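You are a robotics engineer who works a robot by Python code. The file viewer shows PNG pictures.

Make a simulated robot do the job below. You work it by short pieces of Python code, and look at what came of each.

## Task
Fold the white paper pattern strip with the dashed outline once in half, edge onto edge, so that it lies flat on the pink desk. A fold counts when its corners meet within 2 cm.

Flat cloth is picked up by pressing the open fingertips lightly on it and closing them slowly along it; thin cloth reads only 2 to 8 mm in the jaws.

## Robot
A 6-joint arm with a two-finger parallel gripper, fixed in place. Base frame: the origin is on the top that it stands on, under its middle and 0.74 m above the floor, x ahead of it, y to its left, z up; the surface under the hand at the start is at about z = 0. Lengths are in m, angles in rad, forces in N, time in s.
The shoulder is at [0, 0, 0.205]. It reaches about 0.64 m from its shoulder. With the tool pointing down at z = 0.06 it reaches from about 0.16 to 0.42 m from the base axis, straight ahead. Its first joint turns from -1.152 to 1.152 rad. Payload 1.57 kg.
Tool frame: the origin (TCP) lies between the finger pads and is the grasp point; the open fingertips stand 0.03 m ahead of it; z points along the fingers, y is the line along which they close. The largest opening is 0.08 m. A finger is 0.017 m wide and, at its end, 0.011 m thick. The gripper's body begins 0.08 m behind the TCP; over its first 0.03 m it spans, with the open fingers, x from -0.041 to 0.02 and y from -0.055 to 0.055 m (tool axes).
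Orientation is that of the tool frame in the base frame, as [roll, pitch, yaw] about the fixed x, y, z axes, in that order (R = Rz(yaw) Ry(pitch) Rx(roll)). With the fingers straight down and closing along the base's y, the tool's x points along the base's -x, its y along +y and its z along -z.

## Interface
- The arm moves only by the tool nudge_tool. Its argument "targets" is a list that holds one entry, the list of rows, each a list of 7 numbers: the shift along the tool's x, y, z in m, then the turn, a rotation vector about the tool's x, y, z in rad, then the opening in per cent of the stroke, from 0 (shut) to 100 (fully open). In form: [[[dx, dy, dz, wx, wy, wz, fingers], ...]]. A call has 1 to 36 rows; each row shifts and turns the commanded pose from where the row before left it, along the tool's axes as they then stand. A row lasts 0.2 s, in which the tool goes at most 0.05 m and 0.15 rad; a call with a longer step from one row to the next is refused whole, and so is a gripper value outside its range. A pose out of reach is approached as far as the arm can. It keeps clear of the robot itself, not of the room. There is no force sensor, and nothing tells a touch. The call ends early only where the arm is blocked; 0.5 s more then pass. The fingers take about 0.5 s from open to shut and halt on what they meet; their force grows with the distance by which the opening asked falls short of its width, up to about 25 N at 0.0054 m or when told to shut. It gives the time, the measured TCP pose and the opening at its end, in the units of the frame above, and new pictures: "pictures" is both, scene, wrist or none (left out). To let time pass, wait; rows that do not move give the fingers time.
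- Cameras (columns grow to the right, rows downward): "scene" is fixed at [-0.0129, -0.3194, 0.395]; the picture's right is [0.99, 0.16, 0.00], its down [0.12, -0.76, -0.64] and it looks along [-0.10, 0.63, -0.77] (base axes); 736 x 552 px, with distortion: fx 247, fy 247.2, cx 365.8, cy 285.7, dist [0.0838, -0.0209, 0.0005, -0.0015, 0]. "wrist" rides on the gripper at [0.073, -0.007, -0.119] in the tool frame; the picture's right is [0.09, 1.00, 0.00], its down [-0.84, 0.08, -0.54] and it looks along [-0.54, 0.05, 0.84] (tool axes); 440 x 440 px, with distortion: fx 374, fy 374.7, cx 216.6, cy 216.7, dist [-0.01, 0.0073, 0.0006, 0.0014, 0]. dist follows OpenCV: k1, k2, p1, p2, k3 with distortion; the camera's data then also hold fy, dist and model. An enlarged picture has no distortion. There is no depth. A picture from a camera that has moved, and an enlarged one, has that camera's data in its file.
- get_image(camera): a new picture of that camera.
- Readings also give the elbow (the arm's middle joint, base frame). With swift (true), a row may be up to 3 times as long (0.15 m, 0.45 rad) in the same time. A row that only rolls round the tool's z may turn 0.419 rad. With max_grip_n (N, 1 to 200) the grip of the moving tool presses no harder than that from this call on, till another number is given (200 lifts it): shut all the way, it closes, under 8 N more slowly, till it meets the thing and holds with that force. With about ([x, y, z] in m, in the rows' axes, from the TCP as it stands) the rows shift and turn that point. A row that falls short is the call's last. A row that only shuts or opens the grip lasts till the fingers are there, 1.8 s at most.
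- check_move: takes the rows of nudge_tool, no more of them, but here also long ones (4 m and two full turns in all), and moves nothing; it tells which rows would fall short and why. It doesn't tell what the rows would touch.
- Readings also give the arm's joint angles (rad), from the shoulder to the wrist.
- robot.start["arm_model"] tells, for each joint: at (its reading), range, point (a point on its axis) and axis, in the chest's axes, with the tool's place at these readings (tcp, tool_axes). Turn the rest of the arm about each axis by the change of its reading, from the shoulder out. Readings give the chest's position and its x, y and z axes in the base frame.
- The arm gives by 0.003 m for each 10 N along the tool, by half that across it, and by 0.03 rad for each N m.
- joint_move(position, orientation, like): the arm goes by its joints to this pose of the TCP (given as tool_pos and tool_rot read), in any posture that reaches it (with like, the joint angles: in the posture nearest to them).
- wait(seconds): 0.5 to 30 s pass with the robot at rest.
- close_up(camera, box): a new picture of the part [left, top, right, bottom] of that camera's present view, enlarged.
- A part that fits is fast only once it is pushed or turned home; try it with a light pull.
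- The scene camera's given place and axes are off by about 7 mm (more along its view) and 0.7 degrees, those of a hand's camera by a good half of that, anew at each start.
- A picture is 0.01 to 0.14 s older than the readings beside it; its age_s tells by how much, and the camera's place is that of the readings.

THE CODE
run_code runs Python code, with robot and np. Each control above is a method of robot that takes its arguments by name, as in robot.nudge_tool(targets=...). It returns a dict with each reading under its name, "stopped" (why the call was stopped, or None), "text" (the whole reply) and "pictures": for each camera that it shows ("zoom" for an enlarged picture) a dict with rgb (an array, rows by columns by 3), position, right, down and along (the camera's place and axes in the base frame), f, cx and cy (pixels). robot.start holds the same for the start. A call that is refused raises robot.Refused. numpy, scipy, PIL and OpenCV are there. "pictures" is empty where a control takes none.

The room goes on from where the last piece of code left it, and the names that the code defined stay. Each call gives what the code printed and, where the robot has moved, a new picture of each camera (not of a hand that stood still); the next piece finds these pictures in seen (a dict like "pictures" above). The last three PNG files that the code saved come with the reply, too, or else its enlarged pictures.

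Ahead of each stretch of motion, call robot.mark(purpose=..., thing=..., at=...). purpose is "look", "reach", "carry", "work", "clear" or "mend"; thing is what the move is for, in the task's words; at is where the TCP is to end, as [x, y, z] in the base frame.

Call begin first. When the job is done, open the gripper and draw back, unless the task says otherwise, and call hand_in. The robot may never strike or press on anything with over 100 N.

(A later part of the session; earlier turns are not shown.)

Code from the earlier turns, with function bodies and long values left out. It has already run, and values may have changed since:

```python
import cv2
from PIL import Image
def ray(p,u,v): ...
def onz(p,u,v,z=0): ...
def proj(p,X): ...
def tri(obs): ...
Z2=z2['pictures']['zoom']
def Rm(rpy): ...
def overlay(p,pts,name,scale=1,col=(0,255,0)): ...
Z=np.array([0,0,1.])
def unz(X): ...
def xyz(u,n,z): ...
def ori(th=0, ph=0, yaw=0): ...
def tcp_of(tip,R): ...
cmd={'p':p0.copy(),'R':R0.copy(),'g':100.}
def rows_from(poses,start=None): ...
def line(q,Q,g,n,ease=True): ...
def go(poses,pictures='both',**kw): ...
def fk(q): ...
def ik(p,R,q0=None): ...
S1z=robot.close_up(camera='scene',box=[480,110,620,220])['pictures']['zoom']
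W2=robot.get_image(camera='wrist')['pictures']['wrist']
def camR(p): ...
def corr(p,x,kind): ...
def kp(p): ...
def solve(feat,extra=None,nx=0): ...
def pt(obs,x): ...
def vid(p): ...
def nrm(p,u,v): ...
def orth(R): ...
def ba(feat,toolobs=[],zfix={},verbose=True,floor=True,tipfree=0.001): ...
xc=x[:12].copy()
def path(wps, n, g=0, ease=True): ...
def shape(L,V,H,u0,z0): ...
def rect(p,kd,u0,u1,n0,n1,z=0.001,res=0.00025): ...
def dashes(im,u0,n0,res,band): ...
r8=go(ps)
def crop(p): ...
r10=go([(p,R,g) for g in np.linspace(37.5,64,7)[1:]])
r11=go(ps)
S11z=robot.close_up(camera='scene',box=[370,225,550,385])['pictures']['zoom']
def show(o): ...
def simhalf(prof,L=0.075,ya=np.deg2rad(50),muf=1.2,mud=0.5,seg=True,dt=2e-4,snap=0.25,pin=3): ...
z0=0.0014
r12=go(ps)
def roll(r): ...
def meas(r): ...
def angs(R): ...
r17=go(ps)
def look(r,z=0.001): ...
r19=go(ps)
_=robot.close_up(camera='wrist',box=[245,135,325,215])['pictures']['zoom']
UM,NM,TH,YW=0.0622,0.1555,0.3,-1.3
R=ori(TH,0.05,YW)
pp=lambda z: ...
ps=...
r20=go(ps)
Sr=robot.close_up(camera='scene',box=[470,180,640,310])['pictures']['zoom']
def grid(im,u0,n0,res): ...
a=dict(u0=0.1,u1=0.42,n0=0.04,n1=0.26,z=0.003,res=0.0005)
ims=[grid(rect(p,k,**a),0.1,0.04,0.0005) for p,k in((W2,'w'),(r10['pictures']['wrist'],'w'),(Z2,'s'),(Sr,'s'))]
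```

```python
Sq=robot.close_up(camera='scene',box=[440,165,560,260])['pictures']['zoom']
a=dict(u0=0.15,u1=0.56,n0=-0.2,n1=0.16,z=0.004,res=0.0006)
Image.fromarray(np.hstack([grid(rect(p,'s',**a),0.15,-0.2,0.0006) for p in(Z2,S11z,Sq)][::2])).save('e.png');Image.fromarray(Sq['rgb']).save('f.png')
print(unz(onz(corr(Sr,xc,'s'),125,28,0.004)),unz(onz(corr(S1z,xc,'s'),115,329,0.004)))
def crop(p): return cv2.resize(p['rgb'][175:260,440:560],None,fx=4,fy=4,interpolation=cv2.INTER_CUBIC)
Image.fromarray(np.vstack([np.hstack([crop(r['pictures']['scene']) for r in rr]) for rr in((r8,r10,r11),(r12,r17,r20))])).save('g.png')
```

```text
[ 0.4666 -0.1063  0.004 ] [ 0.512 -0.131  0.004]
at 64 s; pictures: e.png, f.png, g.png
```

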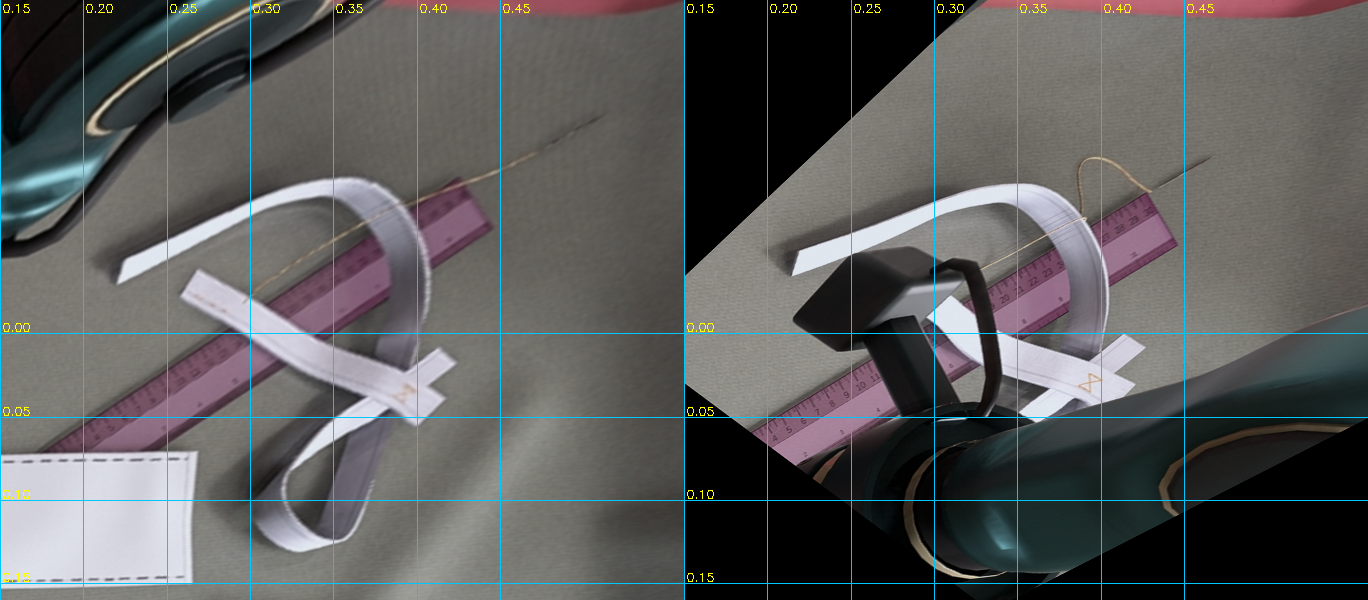

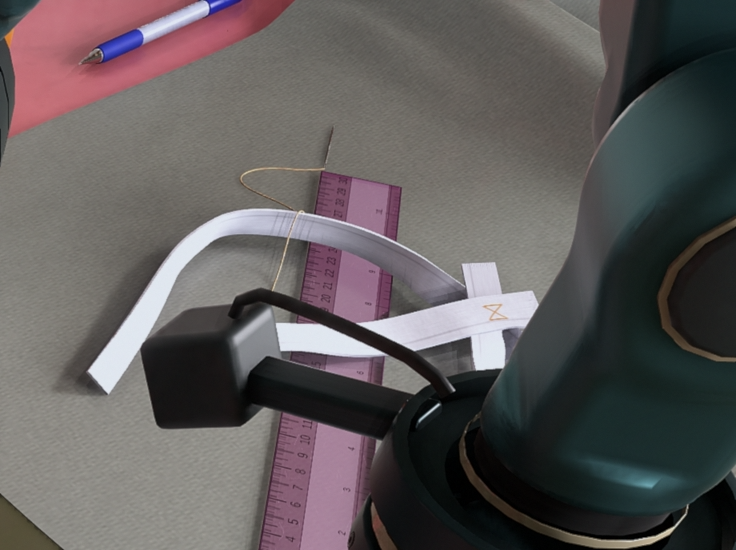

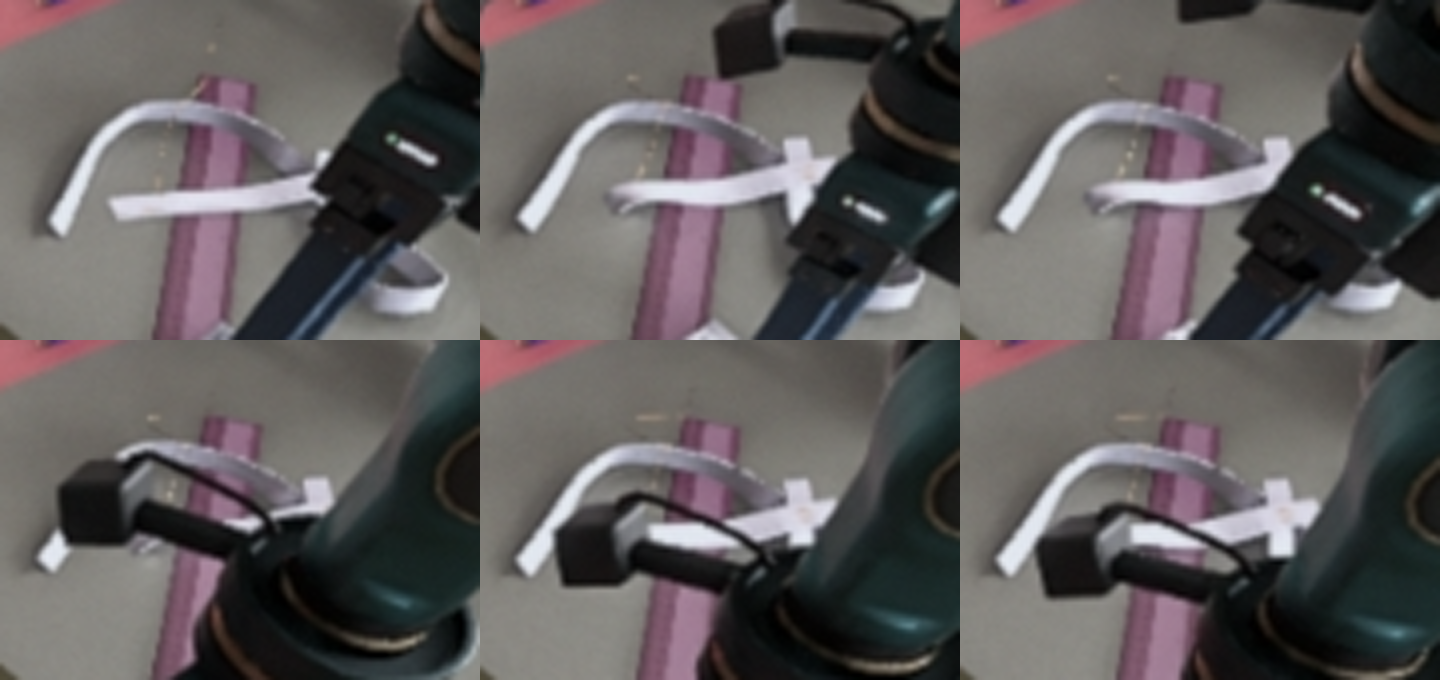

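```python
wp=[(0.0622,0.1555,-0.0002,0.3,0.05,-1.3,62),(0.066,0.155,0.008,0.3,0,-1.3,55),(0.10,0.152,0.014,0,0,-1.3,30),(0.137,0.149,0.010,0,0,-1.3,10),(0.143,0.149,0.004,0,0,-1.3,8)]
ps=path(wp,8)
R=ori(0,0,-1.3);ps+=[(tcp_of(xyz(0.143,0.149,0.0004),R),R,8)]*2
wp=[(0.143,0.149,0.0004,0,0,-1.3,8),(0.188,0.155,0.0004,0,0,-4,8),(0.233,0.161,0.0004,0,0,-6.7,8)]
ps+=path(wp,12)
print(robot.check_move(targets=[rows_from(ps)])['text'])
robot.mark(purpose='mend',thing='draw the white paper pattern strip so that its middle lies at the cloth edge',at=[float(v) for v in ps[-1][0]])
r21=go(ps)
def look2(r,z=0.002):
    Wp=r['pictures']['wrist'];Sz=robot.close_up(camera='scene',box=[390,215,600,385])['pictures']['zoom']
    B=rect(Wp,'w',0.02,0.35,0.07,0.23,z=z,res=0.0003);A=rect(Sz,'s',-0.06,0.35,0.07,0.23,z=z,res=0.0003)
    Image.fromarray(grid(A,-0.06,0.07,0.0003)).save('e.png');Image.fromarray(grid(B,0.02,0.07,0.0003)).save('f.png')
    for im,u0 in((B,0.02),(A,-0.06)):
        for band in((0.16,0.22),(0.085,0.145)): print(dashes(im,u0,0.07,0.0003,band).reshape(-1,3)[:,:2].T)
    p_,R_=meas(r);print(unz(p_+0.03*R_[:,2]),angs(R_).round(2));return Sz
S21z=look2(r21)
```

```text
every row is in reach
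t 68.6 stopped None w 0.0062 q [-0.33, 0.569, 0.0, 1.904, -0.007, 0.67, 1.23]
 tip unz [0.232  0.1616 0.0026] err [-0.0009  0.0005  0.0022] rot err [ 0.0036 -0.003  -0.0035]
[[0.128  0.1373 0.1474 0.1586 0.1689 0.1795 0.1896 0.1987 0.2299 0.2725
  0.2836]
 [0.1905 0.1912 0.192  0.1927 0.1939 0.1949 0.1959 0.1964 0.1988 0.2119
  0.2112]]
[[0.1515 0.1625 0.1736 0.1749 0.1843 0.1938 0.2046 0.215  0.2247 0.2272
  0.2343 0.2386 0.2405 0.2466 0.2524 0.2584 0.2695 0.2797 0.2878]
 [0.1218 0.1224 0.1231 0.1182 0.1237 0.1246 0.1257 0.1264 0.1277 0.1232
  0.1291 0.1248 0.1229 0.1302 0.1251 0.1305 0.1326 0.1356 0.1352]]
[[-0.0357 -0.0245 -0.0142 -0.0017  0.0108  0.0212  0.0314  0.0428  0.0528
   0.0629  0.0726  0.0837  0.0938  0.1033  0.1144  0.1247  0.1347  0.1454
   0.1567  0.1675  0.1788  0.1889  0.1984  0.2072  0.2172  0.2295  0.24
   0.2501  0.2611  0.2755  0.293 ]
 [ 0.1702  0.1713  0.1726  0.1747  0.1765  0.1782  0.1799  0.1813  0.183
   0.184   0.1855  0.187   0.1882  0.1896  0.191   0.1921  0.1928  0.1935
   0.1941  0.1949  0.1956  0.1964  0.197   0.1977  0.1983  0.199   0.1995
   0.2004  0.2006  0.2004  0.2033]]
[[-0.0129 -0.0023  0.0086  0.019   0.0287  0.0398  0.0519  0.061   0.0717
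   0.083   0.0955  0.1072  0.1179  0.1298  0.1379  0.1416  0.1526  0.1532
   0.1636  0.1737  0.1836  0.1932  0.2041  0.2069  0.2149  0.2261  0.2371
   0.2499  0.261   0.2625  0.2751  0.2887]
 [ 0.1055  0.1065  0.1073  0.1084  0.1093  0.1103  0.1113  0.112   0.1129
   0.1145  0.1156  0.1168  0.118   0.1192  0.1143  0.1199  0.1157  0.1214
   0.1224  0.1234  0.1241  0.1251  0.126   0.1111  0.1265  0.1271  0.1278
   0.1286  0.1292  0.1234  0.1298  0.1303]]
[0.2317 0.1613 0.0027] [-0.19 -0.18 -6.49]
at 69 s; pictures: scene, wrist, e.png, f.png
```

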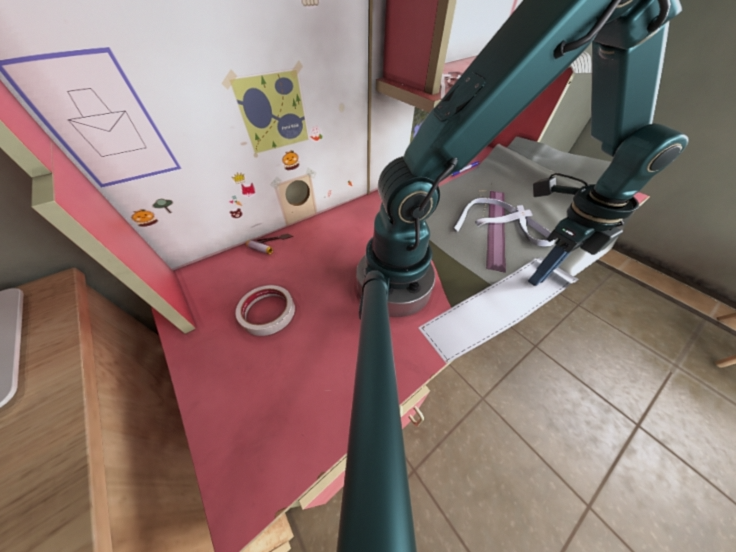

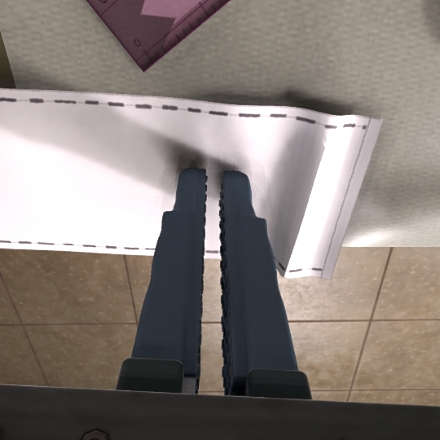

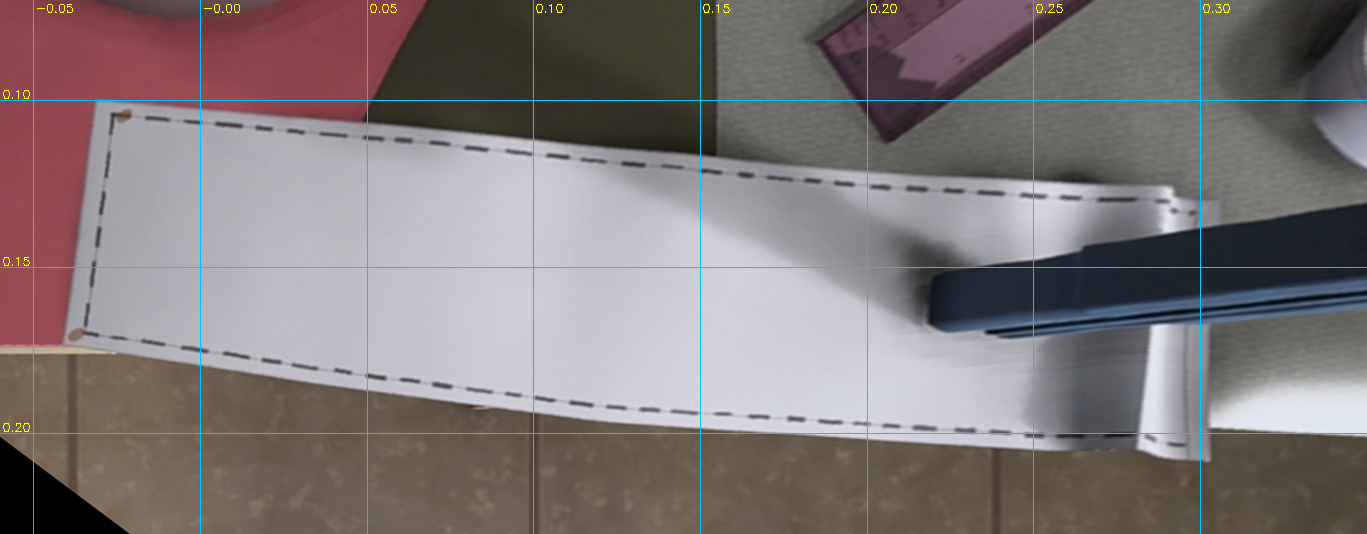

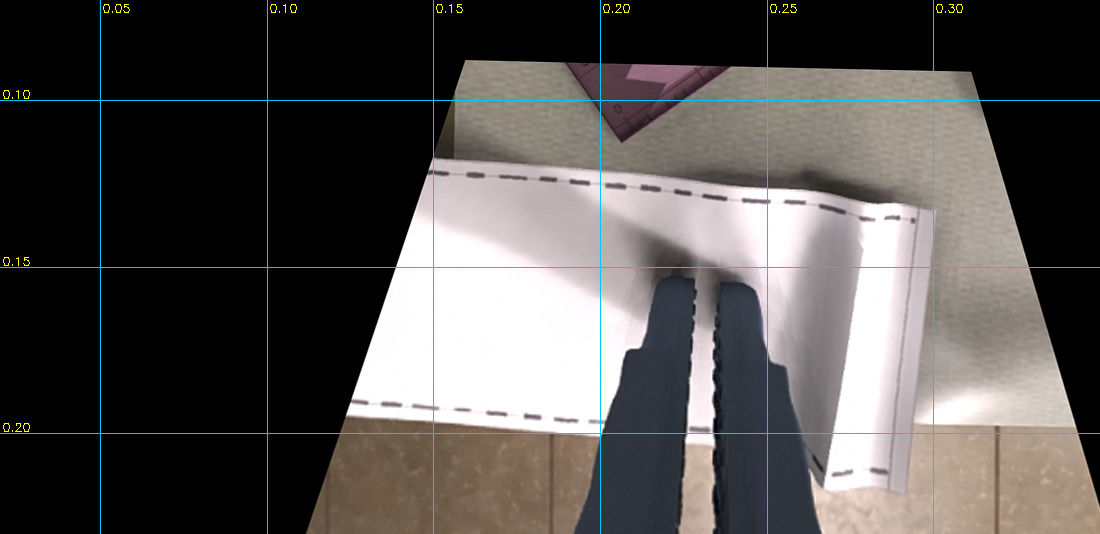

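```python
Sa=robot.close_up(camera='scene',box=[400,100,680,330])['pictures']['zoom']
a=dict(u0=-0.02,u1=0.86,n0=-0.32,n1=0.28,z=0.003,res=0.0008)
Image.fromarray(rect(Z2,'s',**a)).save('e.png');Image.fromarray(rect(Sa,'s',**a)).save('f.png');Image.fromarray(Sa['rgb']).save('g.png')
```

```text
at 69 s; pictures: e.png, f.png, g.png
```

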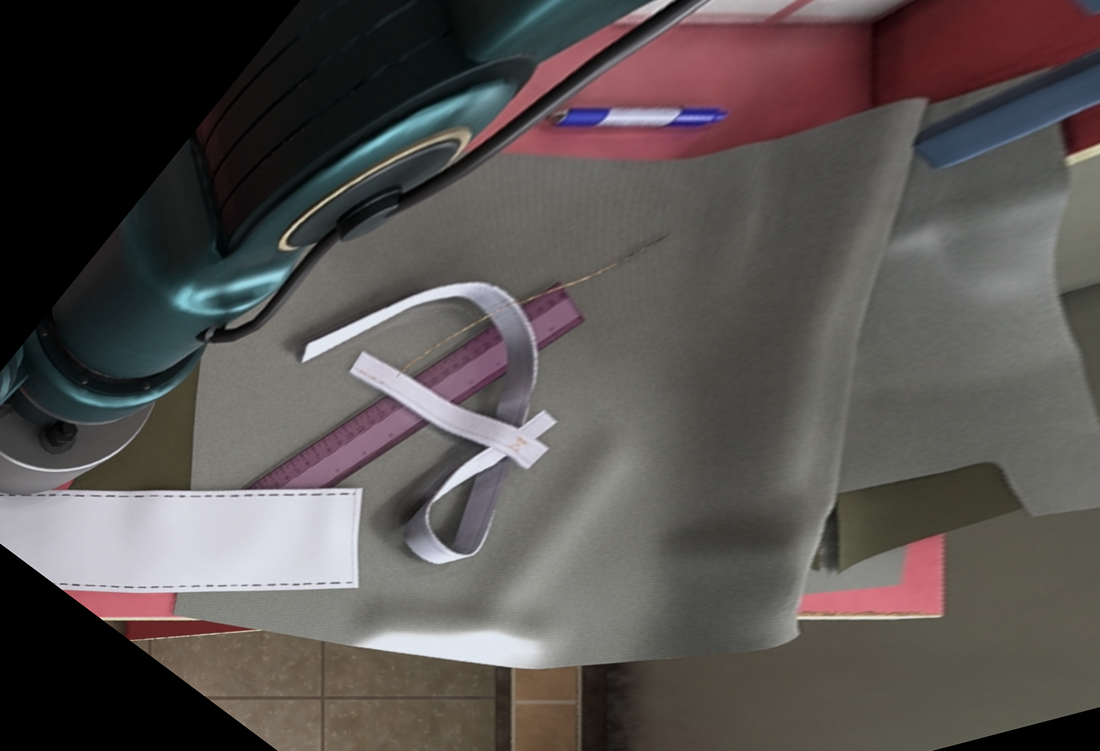

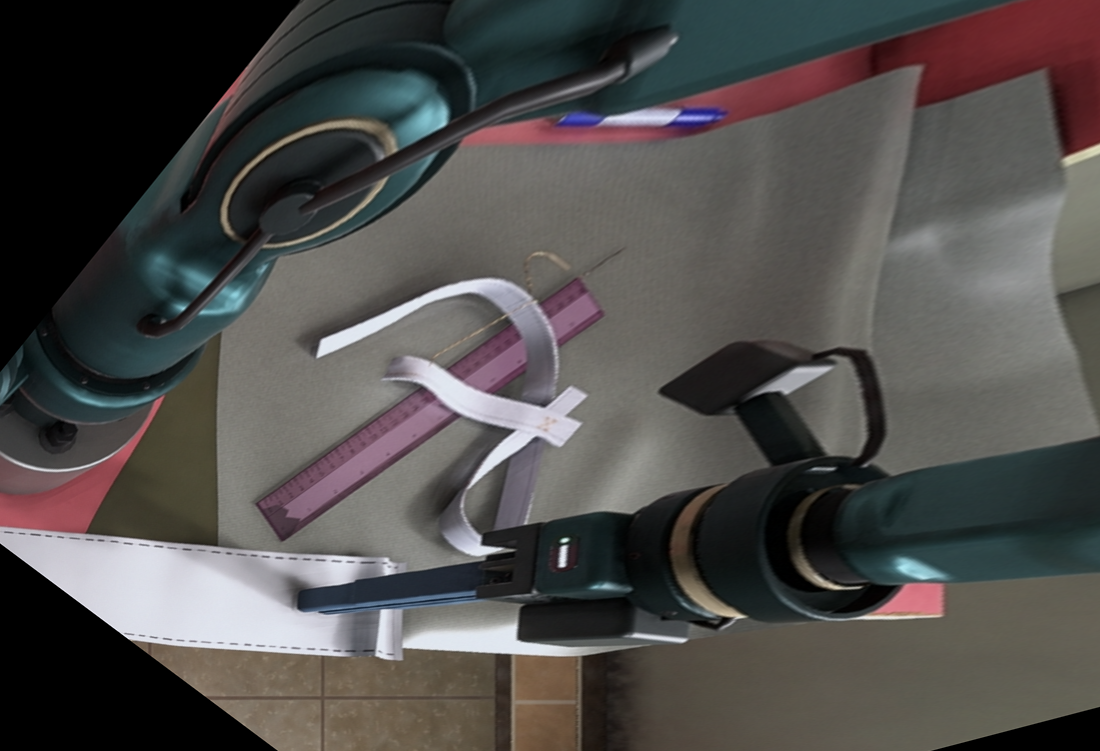

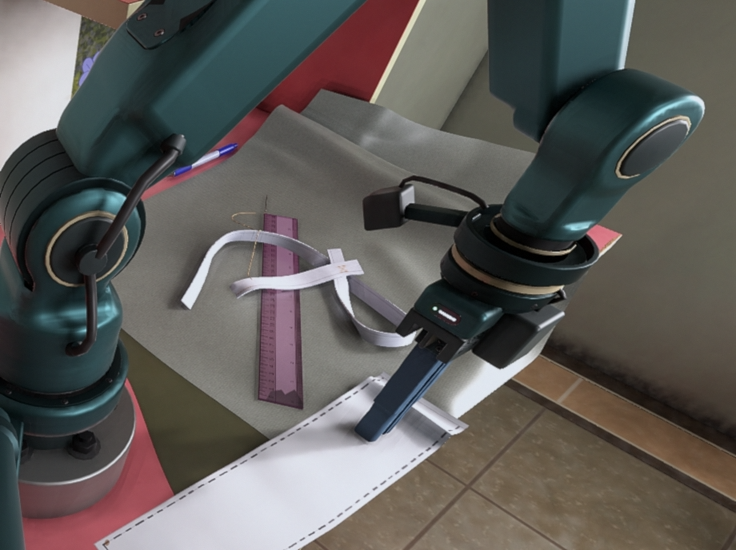

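```python
wp=[(0.233,0.161,0.0011,0,0,-6.7,8),(0.215,0.1535,0.0011,0,0,-6.7,8),(0.197,0.146,0.0011,0,0,-6.7,8)]
ps=[(cmd['p']+Z*0.0007,cmd['R'],8)]+path(wp,7)
robot.mark(purpose='mend',thing='slide the middle of the white paper pattern strip onto one level',at=[float(v) for v in ps[-1][0]])
r22=go(ps)
S22z=look2(r22)
```

```text
t 70.6 stopped None w 0.0062 q [-0.325, 0.454, 0.0, 2.136, -0.009, 0.55, 1.225]
 tip unz [0.1979 0.1462 0.0028] err [0.001  0.0001 0.0017] rot err [ 0.0016 -0.005  -0.0025]
[[0.0946 0.1039 0.1143 0.1245 0.1343 0.1444 0.1555 0.1956 0.2358 0.2457
  0.2552 0.2641 0.2708 0.281 ]
 [0.1837 0.1852 0.1866 0.1878 0.1885 0.1891 0.1898 0.1929 0.1955 0.1965
  0.1979 0.2105 0.2083 0.2073]]
[[0.1158 0.126  0.1361 0.1475 0.159  0.1699 0.1804 0.1897 0.1902 0.2004
  0.2059 0.2107 0.2205 0.2302 0.2426 0.254  0.2658 0.2769 0.2835]
 [0.1157 0.1171 0.1184 0.1198 0.1203 0.1207 0.1211 0.122  0.1374 0.1229
  0.139  0.1235 0.1248 0.1262 0.1273 0.1276 0.1297 0.133  0.132 ]]
[[-0.0397 -0.0286 -0.0181 -0.0056  0.0068  0.0174  0.0274  0.0389  0.0489
   0.0591  0.0687  0.0798  0.0829  0.0899  0.0996  0.1107  0.1212  0.1311
   0.1416  0.1532  0.1639  0.175   0.1853  0.1947  0.2036  0.2135  0.2259
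   0.2361  0.2461  0.2572  0.2715  0.2889]
 [ 0.1704  0.1713  0.1726  0.1745  0.1762  0.1778  0.1794  0.1807  0.1823
   0.1832  0.1846  0.186   0.1915  0.1871  0.1884  0.1897  0.1906  0.1912
   0.1919  0.1923  0.193   0.1936  0.1943  0.1948  0.1953  0.196   0.1965
   0.1969  0.1978  0.1978  0.1975  0.2002]]
[[-0.0177 -0.007   0.0038  0.0143  0.024   0.0353  0.0473  0.0563  0.0671
   0.0782  0.0909  0.1026  0.1134  0.1254  0.1372  0.1487  0.1502  0.1591
   0.1691  0.1791  0.1885  0.1995  0.2103  0.2215  0.2333  0.3241  0.3249
   0.33    0.3378]
 [ 0.1054  0.1063  0.1071  0.1081  0.1089  0.1097  0.1107  0.1112  0.112
   0.1135  0.1145  0.1155  0.1167  0.1177  0.1183  0.1196  0.1142  0.1206
   0.1215  0.1221  0.1229  0.1238  0.1242  0.1246  0.1198  0.1232  0.1158
   0.1226  0.1067]]
[0.1977 0.1458 0.0021] [-0.27 -0.05 -6.47]
at 71 s; pictures: scene, wrist, e.png, f.png
```

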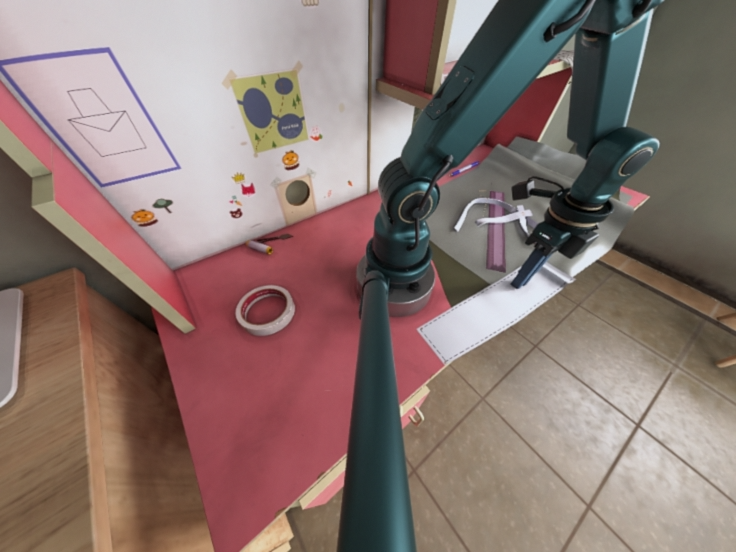

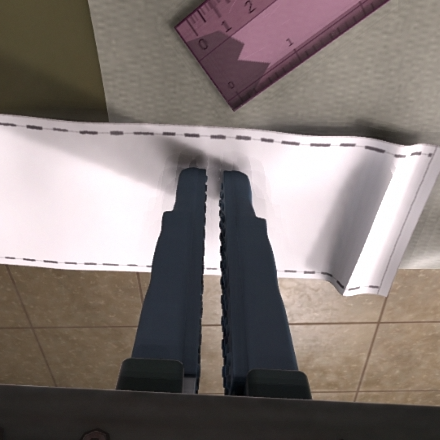

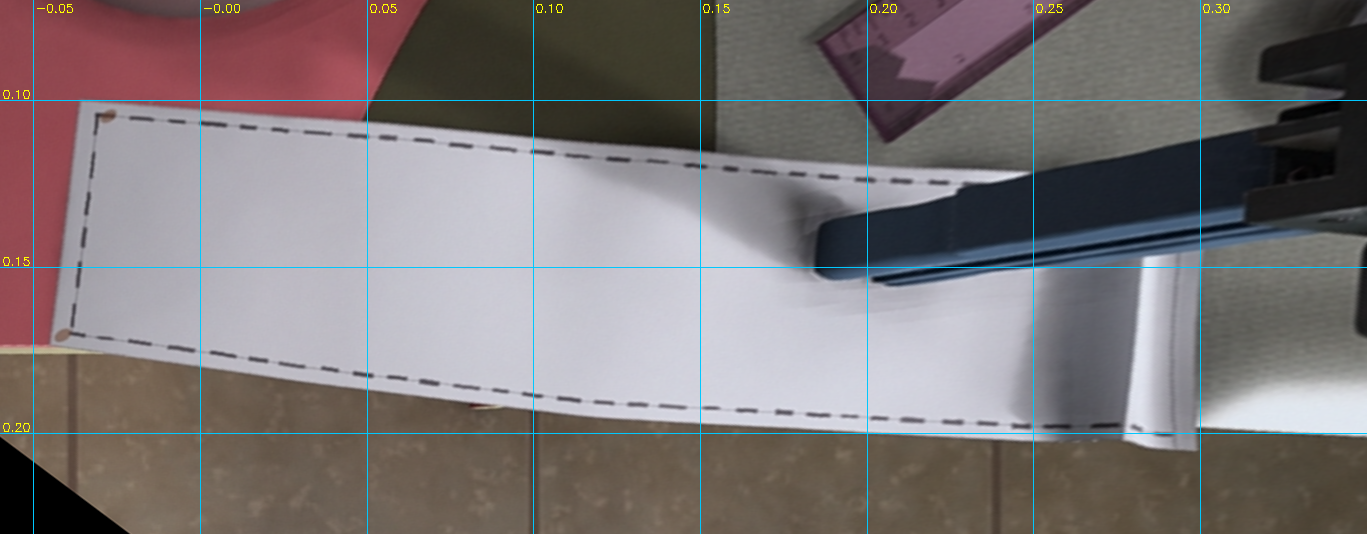

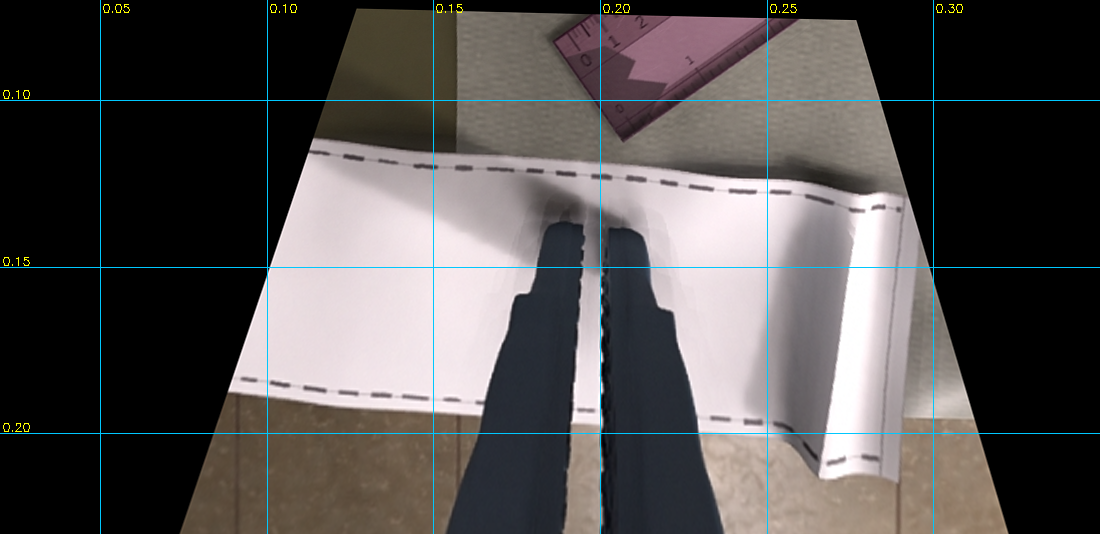

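```python
wp=[(0.203,0.149,0.0001,0,0,-6.7,8),(0.1875,0.1445,0.0001,0,0,-6.7,8),(0.172,0.140,0.0001,0,0,-6.7,8)]
R=cmd['R']
ps=[(tcp_of(xyz(0.203,0.149,0.002),R),R,8),(tcp_of(xyz(0.203,0.149,0.0001),R),R,8)]+path(wp,7)
robot.mark(purpose='mend',thing='slide the middle of the white paper pattern strip onto one level',at=[float(v) for v in ps[-1][0]])
r23=go(ps)
S23z=look2(r23)
```

```text
t 72.8 stopped None w 0.0062 q [-0.291, 0.387, 0.0, 2.267, -0.009, 0.487, 1.192]
 tip unz [0.172  0.1404 0.0034] err [0.     0.0003 0.0033] rot err [ 0.0016 -0.003  -0.0025]
[[0.0716 0.0822 0.0926 0.1025 0.1129 0.1242 0.1346 0.2059 0.2159 0.2254
  0.2343 0.241  0.2517]
 [0.1791 0.1806 0.1817 0.1824 0.1831 0.1838 0.1848 0.1899 0.1909 0.1924
  0.2051 0.203  0.2021]]
[[0.0943 0.1048 0.1162 0.1278 0.1388 0.1496 0.159  0.1638 0.17   0.1799
  0.1804 0.1843 0.1903 0.2001 0.2128 0.2244 0.2364 0.2474 0.2546]
 [0.1097 0.111  0.1125 0.113  0.1135 0.114  0.1149 0.1336 0.1158 0.1353
  0.1165 0.112  0.1178 0.1193 0.1204 0.1207 0.1229 0.1262 0.1254]]
[[-0.0578 -0.0478 -0.0352 -0.0227 -0.0121 -0.0021  0.0094  0.0194  0.0297
   0.0393  0.0504  0.0606  0.0702  0.0812  0.0916  0.1016  0.1121  0.1236
   0.1342  0.1454  0.1556  0.1651  0.1738  0.1837  0.1961  0.2064  0.2165
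   0.2274  0.2412  0.2506  0.2591]
 [ 0.1637  0.1649  0.1668  0.1685  0.1702  0.1718  0.1731  0.1747  0.1756
   0.1771  0.1784  0.1796  0.1809  0.1822  0.1832  0.1838  0.1845  0.1849
   0.1856  0.1862  0.187   0.1874  0.188   0.1886  0.1892  0.1896  0.1904
   0.1905  0.1901  0.1908  0.1928]]
[[-0.0575 -0.0473 -0.0366 -0.0258 -0.0154 -0.0059  0.0052  0.0173  0.0262
   0.0372  0.0484  0.0612  0.0729  0.0837  0.0956  0.1074  0.1189  0.1232
   0.1294  0.1395  0.1496  0.159   0.17    0.1808  0.1918  0.1942  0.2029
   0.2251  0.238   0.2834  0.2902  0.2975  0.3012  0.3126  0.3131  0.3201
   0.3257  0.3341  0.3417]
 [ 0.097   0.0979  0.0987  0.0996  0.1006  0.1015  0.1024  0.1033  0.1038
   0.1046  0.1061  0.1071  0.1081  0.1093  0.1103  0.1108  0.1121  0.1067
   0.1131  0.1141  0.1147  0.1155  0.1164  0.1169  0.1173  0.1122  0.1179
   0.1133  0.0854  0.0873  0.1099  0.1016  0.1301  0.1243  0.1333  0.1263
   0.1327  0.1281  0.1019]]
[0.1717 0.1407 0.0032] [-0.23 -0.04 -6.48]
at 73 s; pictures: scene, wrist, e.png, f.png
```

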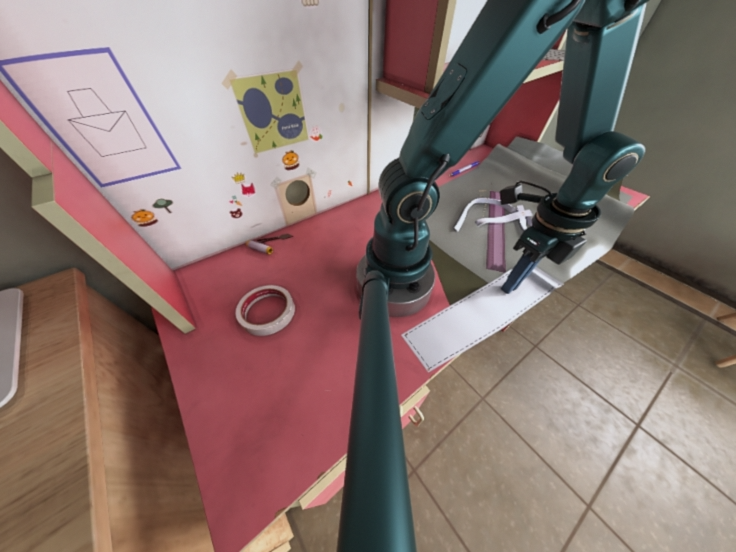

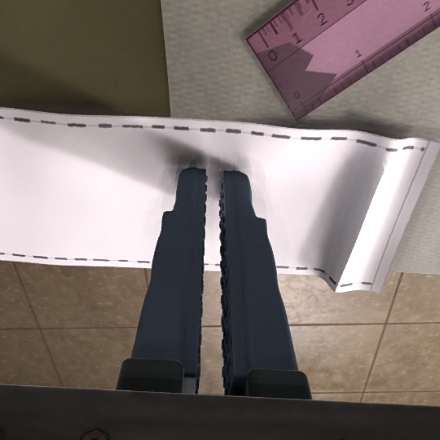

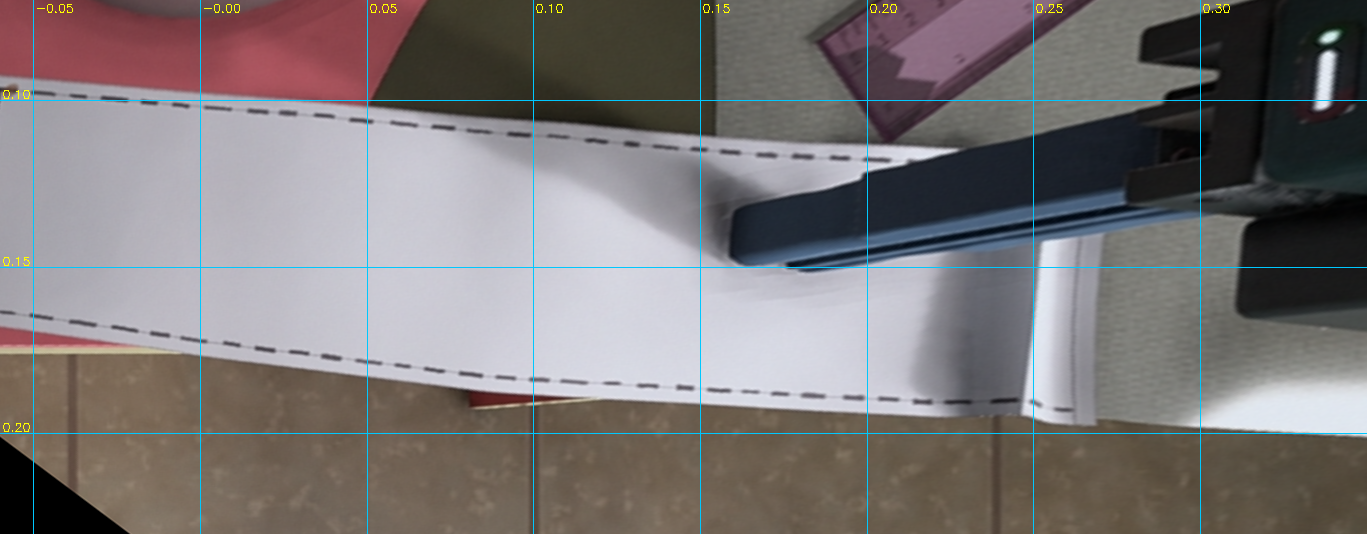

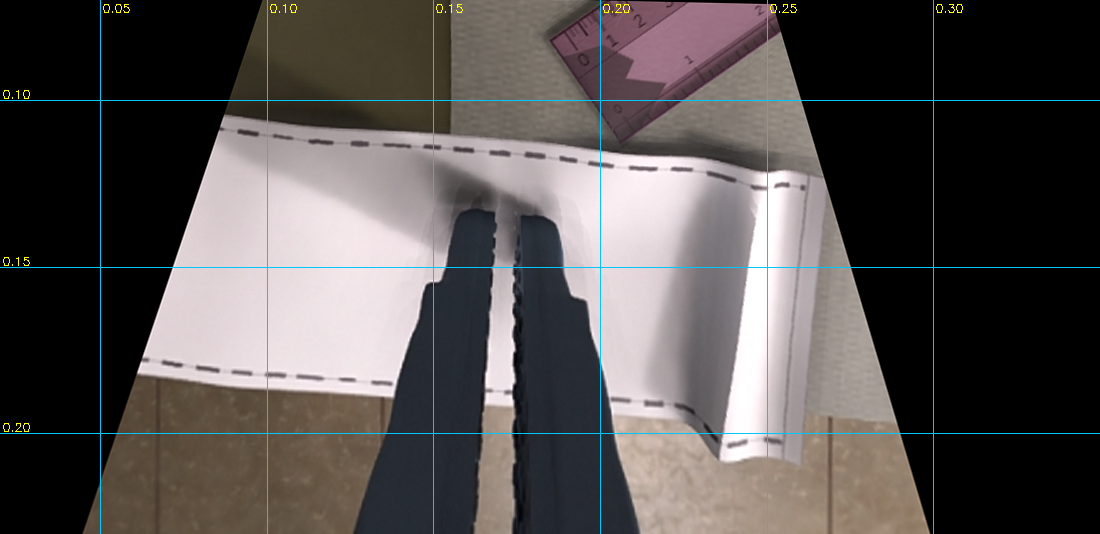

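```python
UM,NM,TH,YW,PH=0.0968,0.143,0.25,-5.3,0.05
R=ori(TH,PH,YW);pp=lambda z:tcp_of(xyz(UM,NM,z),R)
print(ik(pp(-0.0016),R,r23['joint angles']))
wp=[(0.172,0.140,0.0001,0,0,-6.7,8),(0.168,0.140,0.008,0,0,-6.6,15),(0.135,0.1415,0.014,0.1,0,-6,55),(0.102,0.143,0.010,TH,PH,YW,92),(UM,NM,0.004,TH,PH,YW,96)]
ps=path(wp,8)+[(pp(0.001),R,96),(pp(-0.0016),R,96),(pp(-0.0016),R,96),(pp(-0.0016),R,96)]+[(pp(-0.0016),R,g) for g in np.linspace(96,78,7)[1:]]
print(robot.check_move(targets=[rows_from(ps)])['text'])
robot.mark(purpose='work',thing='fold the white paper pattern strip at its middle',at=[float(v) for v in pp(-0.0016)])
r24=go(ps)
def look3(r,z=0.001):
    Wp=r['pictures']['wrist'];Sz=robot.close_up(camera='scene',box=[390,215,600,385])['pictures']['zoom']
    B=rect(Wp,'w',0.0,0.21,0.07,0.22,z=z,res=0.0003);A=rect(Sz,'s',-0.1,0.30,0.07,0.22,z=z,res=0.0003)
    Image.fromarray(A).save('e.png');Image.fromarray(B).save('f.png')
    for im,u0 in((B,0.0),(A,-0.1)):
        for band in((0.155,0.21),(0.085,0.125)): print(dashes(im,u0,0.07,0.0003,band).reshape(-1,3)[:,:2].T)
    p_,R_=meas(r);print(unz(p_+0.03*R_[:,2]),angs(R_).round(2));return Sz
S24z=look3(r24)
```

```text
[-0.0461  0.2682  0.      2.5336  0.0118  0.3416  0.9076]
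every row is in reach
t 78.6 stopped None w 0.0604 q [-0.044, 0.26, 0.0, 2.522, 0.014, 0.361, 0.901]
 tip unz [0.0976 0.144  0.001 ] err [0.0008 0.0011 0.0026] rot err [-0.0017  0.0026 -0.0031]
[[0.0076 0.0176 0.0569 0.0592 0.0687 0.0796 0.0898 0.0998 0.1104 0.1214
  0.1319 0.1817 0.194  0.204 ]
 [0.1702 0.1719 0.1624 0.1771 0.1785 0.1798 0.1809 0.1815 0.1821 0.1825
  0.1836 0.1881 0.1888 0.1894]]
[[0.0166 0.0246 0.0352 0.0463 0.0592 0.0641 0.0712 0.0815 0.0928 0.1037
  0.1152 0.1262 0.137  0.1473 0.1521 0.1569 0.1682 0.1791]
 [0.1005 0.1011 0.1022 0.1038 0.105  0.1006 0.1061 0.1075 0.1093 0.1107
  0.112  0.1124 0.1128 0.1133 0.109  0.1143 0.1155 0.1164]]
[[-0.0725 -0.0612 -0.051  -0.0385 -0.0259 -0.0153 -0.0051  0.0063  0.0164
   0.0266  0.0362  0.0477  0.0577  0.0672  0.0781  0.0883  0.0983  0.1087
   0.12    0.1306  0.142   0.1527  0.1624  0.1714  0.1813  0.1936  0.2038
   0.2137  0.2245  0.2381  0.2552  0.2943]
 [ 0.1614  0.1625  0.1639  0.1658  0.1676  0.1694  0.1711  0.1724  0.1741
   0.1751  0.1765  0.1781  0.1792  0.1806  0.182   0.183   0.1837  0.1844
   0.1849  0.1857  0.1863  0.187   0.1875  0.1881  0.1887  0.1893  0.1898
   0.1906  0.1907  0.1904  0.1932  0.1694]]
[[-0.0499 -0.0393 -0.0284 -0.018  -0.0086  0.0027  0.0147  0.0238  0.0346
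   0.0458  0.052   0.0584  0.0702  0.0811  0.0935  0.1053  0.1165  0.1471
   0.1498  0.1884  0.1899  0.2186  0.2613]
 [ 0.0965  0.0975  0.0984  0.0995  0.1005  0.1015  0.1024  0.103   0.1039
   0.1055  0.1002  0.1066  0.1077  0.109   0.1098  0.1104  0.1119  0.1057
   0.1195  0.1142  0.1169  0.0923  0.1006]]
[0.0973 0.1435 0.0015] [ 0.32  0.11 -5.09]
at 79 s; pictures: scene, wrist, e.png, f.png
```

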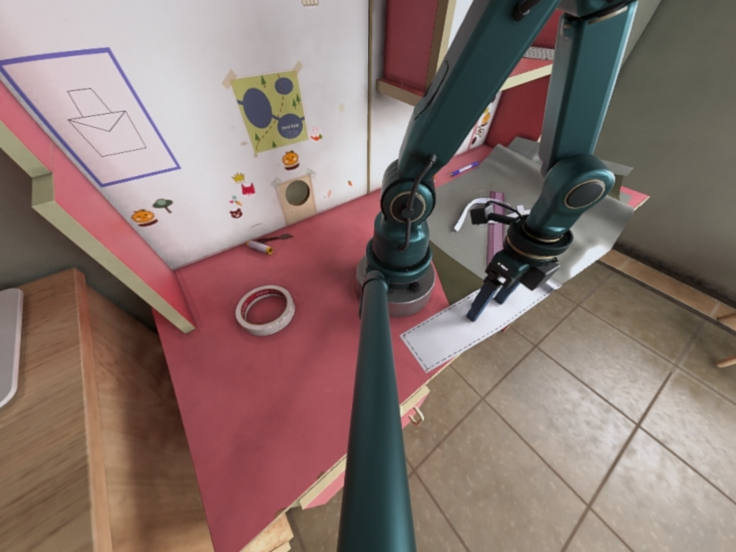

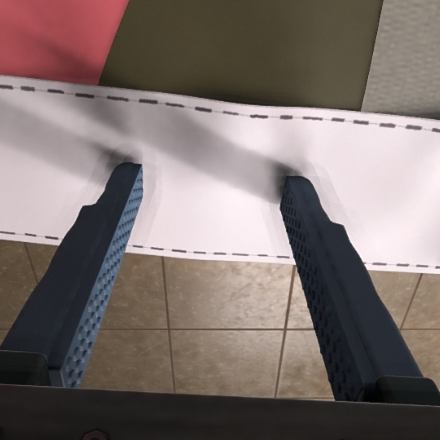

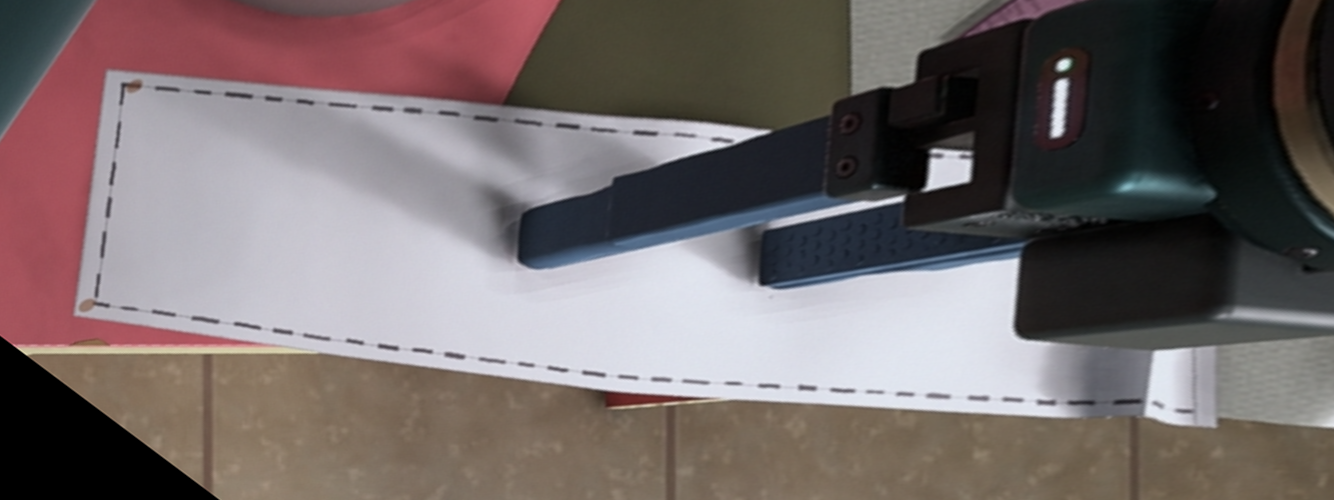

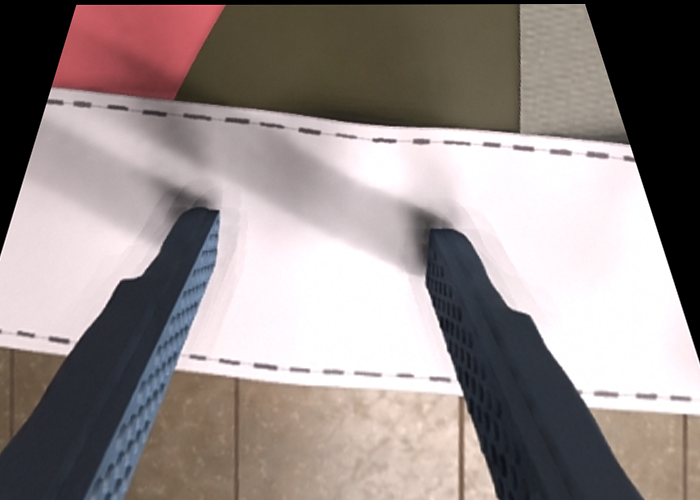

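```python
Wref=r24['pictures']['wrist']
def state(r,save=True):
    Wp=dict(Wref);Wp['rgb']=r['pictures']['wrist']['rgb']
    B=rect(Wp,'w',0.0,0.21,0.07,0.22,z=0.001,res=0.0003)
    if save: Image.fromarray(B).save('f.png')
    for band in((0.165,0.21),(0.085,0.125)): print(dashes(B,0,0.07,0.0003,band).reshape(-1,3)[:,0])
    p_,R_=meas(r);print(unz(p_+0.03*R_[:,2]),angs(R_).round(2))
state(r24,False)
R=ori(TH,0.2,YW)
r25=go([(pp(-0.0018),R,g) for g in(72.5,67,61.5,56)])
state(r25)
```

```text
[0.0076 0.0176 0.0592 0.0687 0.0796 0.0898 0.0998 0.1104 0.1214 0.1319
 0.1817 0.194  0.204 ]
[0.0166 0.0246 0.0352 0.0463 0.0592 0.0641 0.0712 0.0815 0.0928 0.1037
 0.1152 0.1262 0.137  0.1473 0.1521 0.1569 0.1682 0.1791]
[0.0973 0.1435 0.0015] [ 0.32  0.11 -5.09]
t 80.9 stopped None w 0.0435 q [-0.037, 0.26, 0.0, 2.519, 0.019, 0.365, 0.89]
 tip unz [0.0978 0.1438 0.0012] err [0.0011 0.0009 0.003 ] rot err [ 0.0019  0.0026 -0.0021]
[0.0041 0.0139 0.0241 0.0336 0.0758 0.0861 0.096  0.1064 0.1179 0.168
 0.1778 0.19   0.2002]
[0.0187 0.0214 0.0321 0.0431 0.056  0.068  0.0785 0.0897 0.1007 0.112
 0.123  0.1339 0.1444 0.1528 0.1539 0.1651 0.1759 0.1866]
[0.0973 0.1439 0.0015] [ 0.42  0.11 -5.15]
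at 81 s; pictures: scene, wrist, f.png
```

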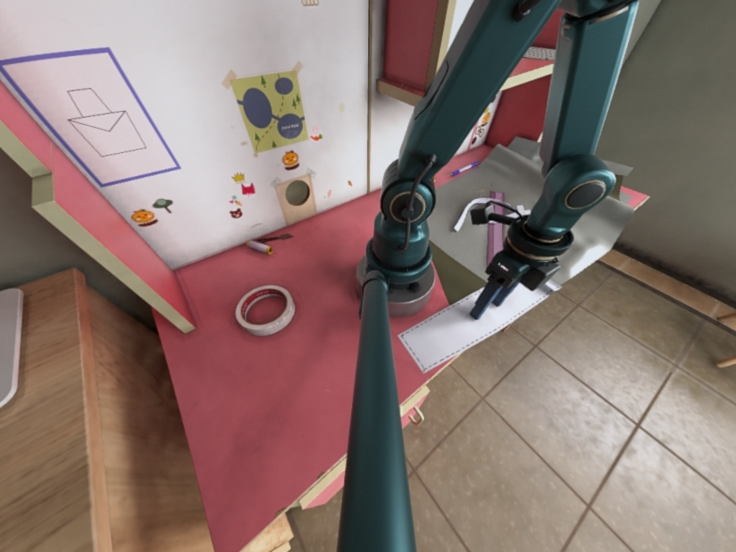

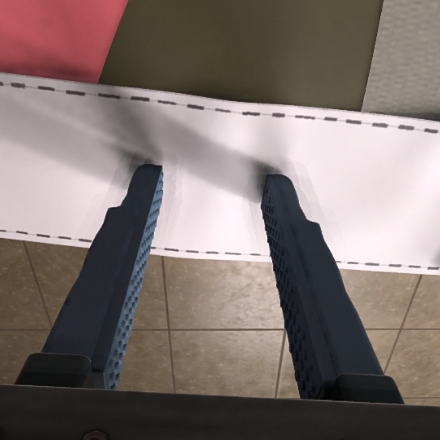

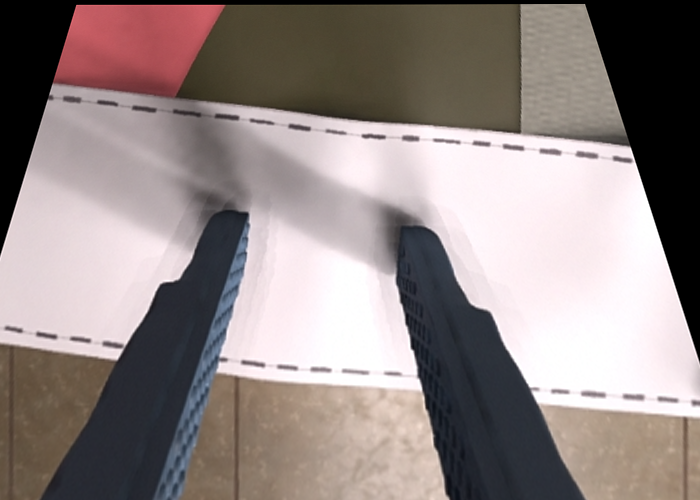

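```python
r26=go([(pp(-0.0018),R,g) for g in(66,76,86,96)])
state(r26)
```

```text
t 84.2 stopped None w 0.077 q [-0.045, 0.257, 0.0, 2.529, 0.007, 0.358, 0.911]
 tip unz [0.0964 0.1435 0.003 ] err [-0.0003  0.0006  0.0048] rot err [ 0.0029  0.0006 -0.0001]
[0.0019 0.0421 0.053  0.0623 0.0733 0.0836 0.0936 0.1039 0.1152 0.1257
 0.1366 0.1456 0.1976 0.2074]
[0.0181 0.0289 0.04   0.0527 0.0648 0.0752 0.0865 0.0975 0.1049 0.1089
 0.1202 0.1311 0.1415 0.151  0.1511 0.1623 0.1733 0.184 ]
[0.0964 0.1433 0.0021] [ 0.23  0.01 -5.27]
at 84 s; pictures: scene, wrist, f.png
```

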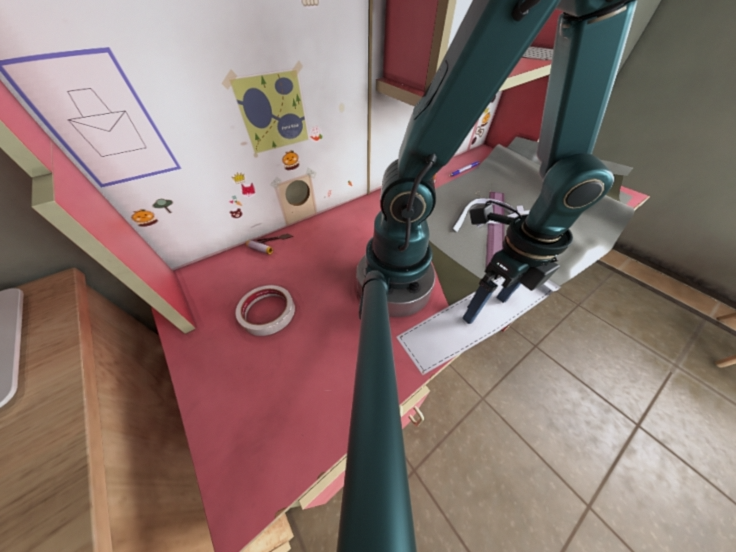

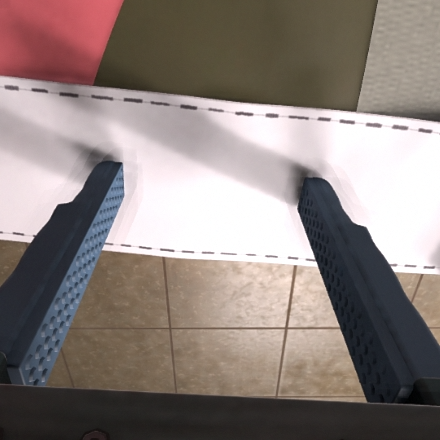

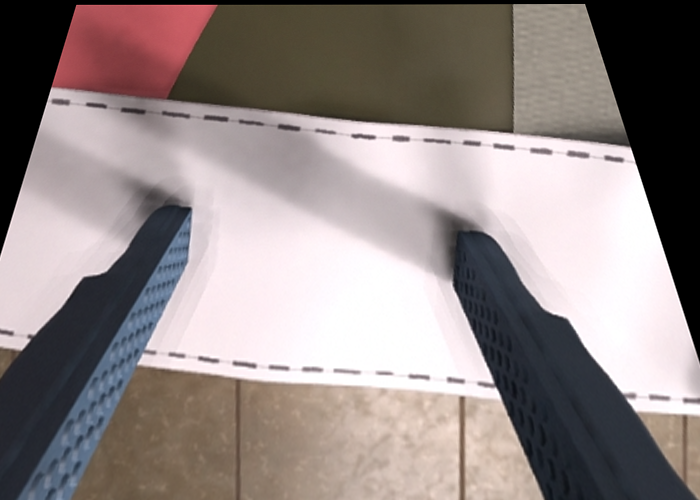

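```python
UM,NM,TH,YW,PH=0.0885,0.1425,0.8,-5.8,0.1
R=ori(TH,PH,YW);pp=lambda z:tcp_of(xyz(UM,NM,z),R)
print(ik(pp(-0.0018),R,r26['joint angles']))
ps=[(cmd['p']+Z*0.005,cmd['R'],96),(pp(0.004),R,96),(pp(0.003),R,96),(pp(0.0),R,96),(pp(-0.0018),R,96),(pp(-0.0018),R,96),(pp(-0.0018),R,96),(pp(-0.0018),R,41)]
print(robot.check_move(targets=[rows_from(ps)])['text'])
robot.mark(purpose='work',thing='fold the white paper pattern strip at its middle',at=[float(v) for v in pp(-0.0018)])
r27=go(ps)
S27z=look3(r27)
```

```text
[-0.0018  0.2615  0.      2.5457  0.0353  0.342   0.8498]
every row is in reach
t 90.2 stopped None w 0.0327 q [0.0, 0.25, 0.0, 2.538, 0.026, 0.361, 0.857]
 tip unz [0.0885 0.1436 0.    ] err [0.     0.001  0.0018] rot err [ 0.0011 -0.002   0.0022]
[[0.0024 0.0123 0.0224 0.0326 0.0738 0.1483 0.1586 0.1709 0.1811 0.1914
  0.2013]
 [0.169  0.1703 0.1723 0.1737 0.1807 0.1866 0.1876 0.1886 0.1894 0.1905
  0.1918]]
[[0.0105 0.0222 0.031  0.0332 0.0418 0.0528 0.0656 0.0778 0.0871 0.0941
  0.1013 0.1137 0.1245 0.134  0.1451 0.1468 0.1559 0.1666 0.1772]
 [0.0988 0.1003 0.1013 0.0967 0.1025 0.1045 0.1059 0.1075 0.11   0.1144
  0.1188 0.1119 0.1126 0.1134 0.1147 0.1096 0.1155 0.1169 0.1183]]
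[[-0.0674 -0.0564 -0.0461 -0.0336 -0.0211 -0.0105 -0.0004  0.011   0.0209
   0.0312  0.0407  0.0519  0.0622  0.0723  0.0847  0.099   0.117   0.1275
   0.1374  0.1466  0.157   0.1694  0.1795  0.1897  0.2002  0.2135  0.231 ]
 [ 0.1586  0.16    0.1615  0.1638  0.1659  0.1679  0.1698  0.1714  0.1733
   0.1746  0.1763  0.178   0.1795  0.1811  0.1819  0.1817  0.1847  0.1855
   0.186   0.1866  0.1872  0.1878  0.1884  0.1892  0.1893  0.189   0.1919]]
[[-0.0435 -0.033  -0.0221 -0.0117 -0.0023  0.0088  0.0208  0.0298  0.0405
   0.0516  0.0646  0.0768  0.0886  0.0901  0.1037  0.118   0.1232  0.1531
   0.1625  0.1637  0.1642  0.2044  0.2438  0.2495]
 [ 0.0943  0.0955  0.0967  0.098   0.0991  0.1004  0.1017  0.1025  0.1037
   0.1055  0.1069  0.1082  0.1088  0.1034  0.1071  0.1051  0.1131  0.1081
   0.1203  0.0949  0.1072  0.0932  0.1225  0.1041]]
[0.0883 0.1436 0.0015] [ 0.7   0.05 -5.85]
at 90 s; pictures: scene, wrist, e.png, f.png
```

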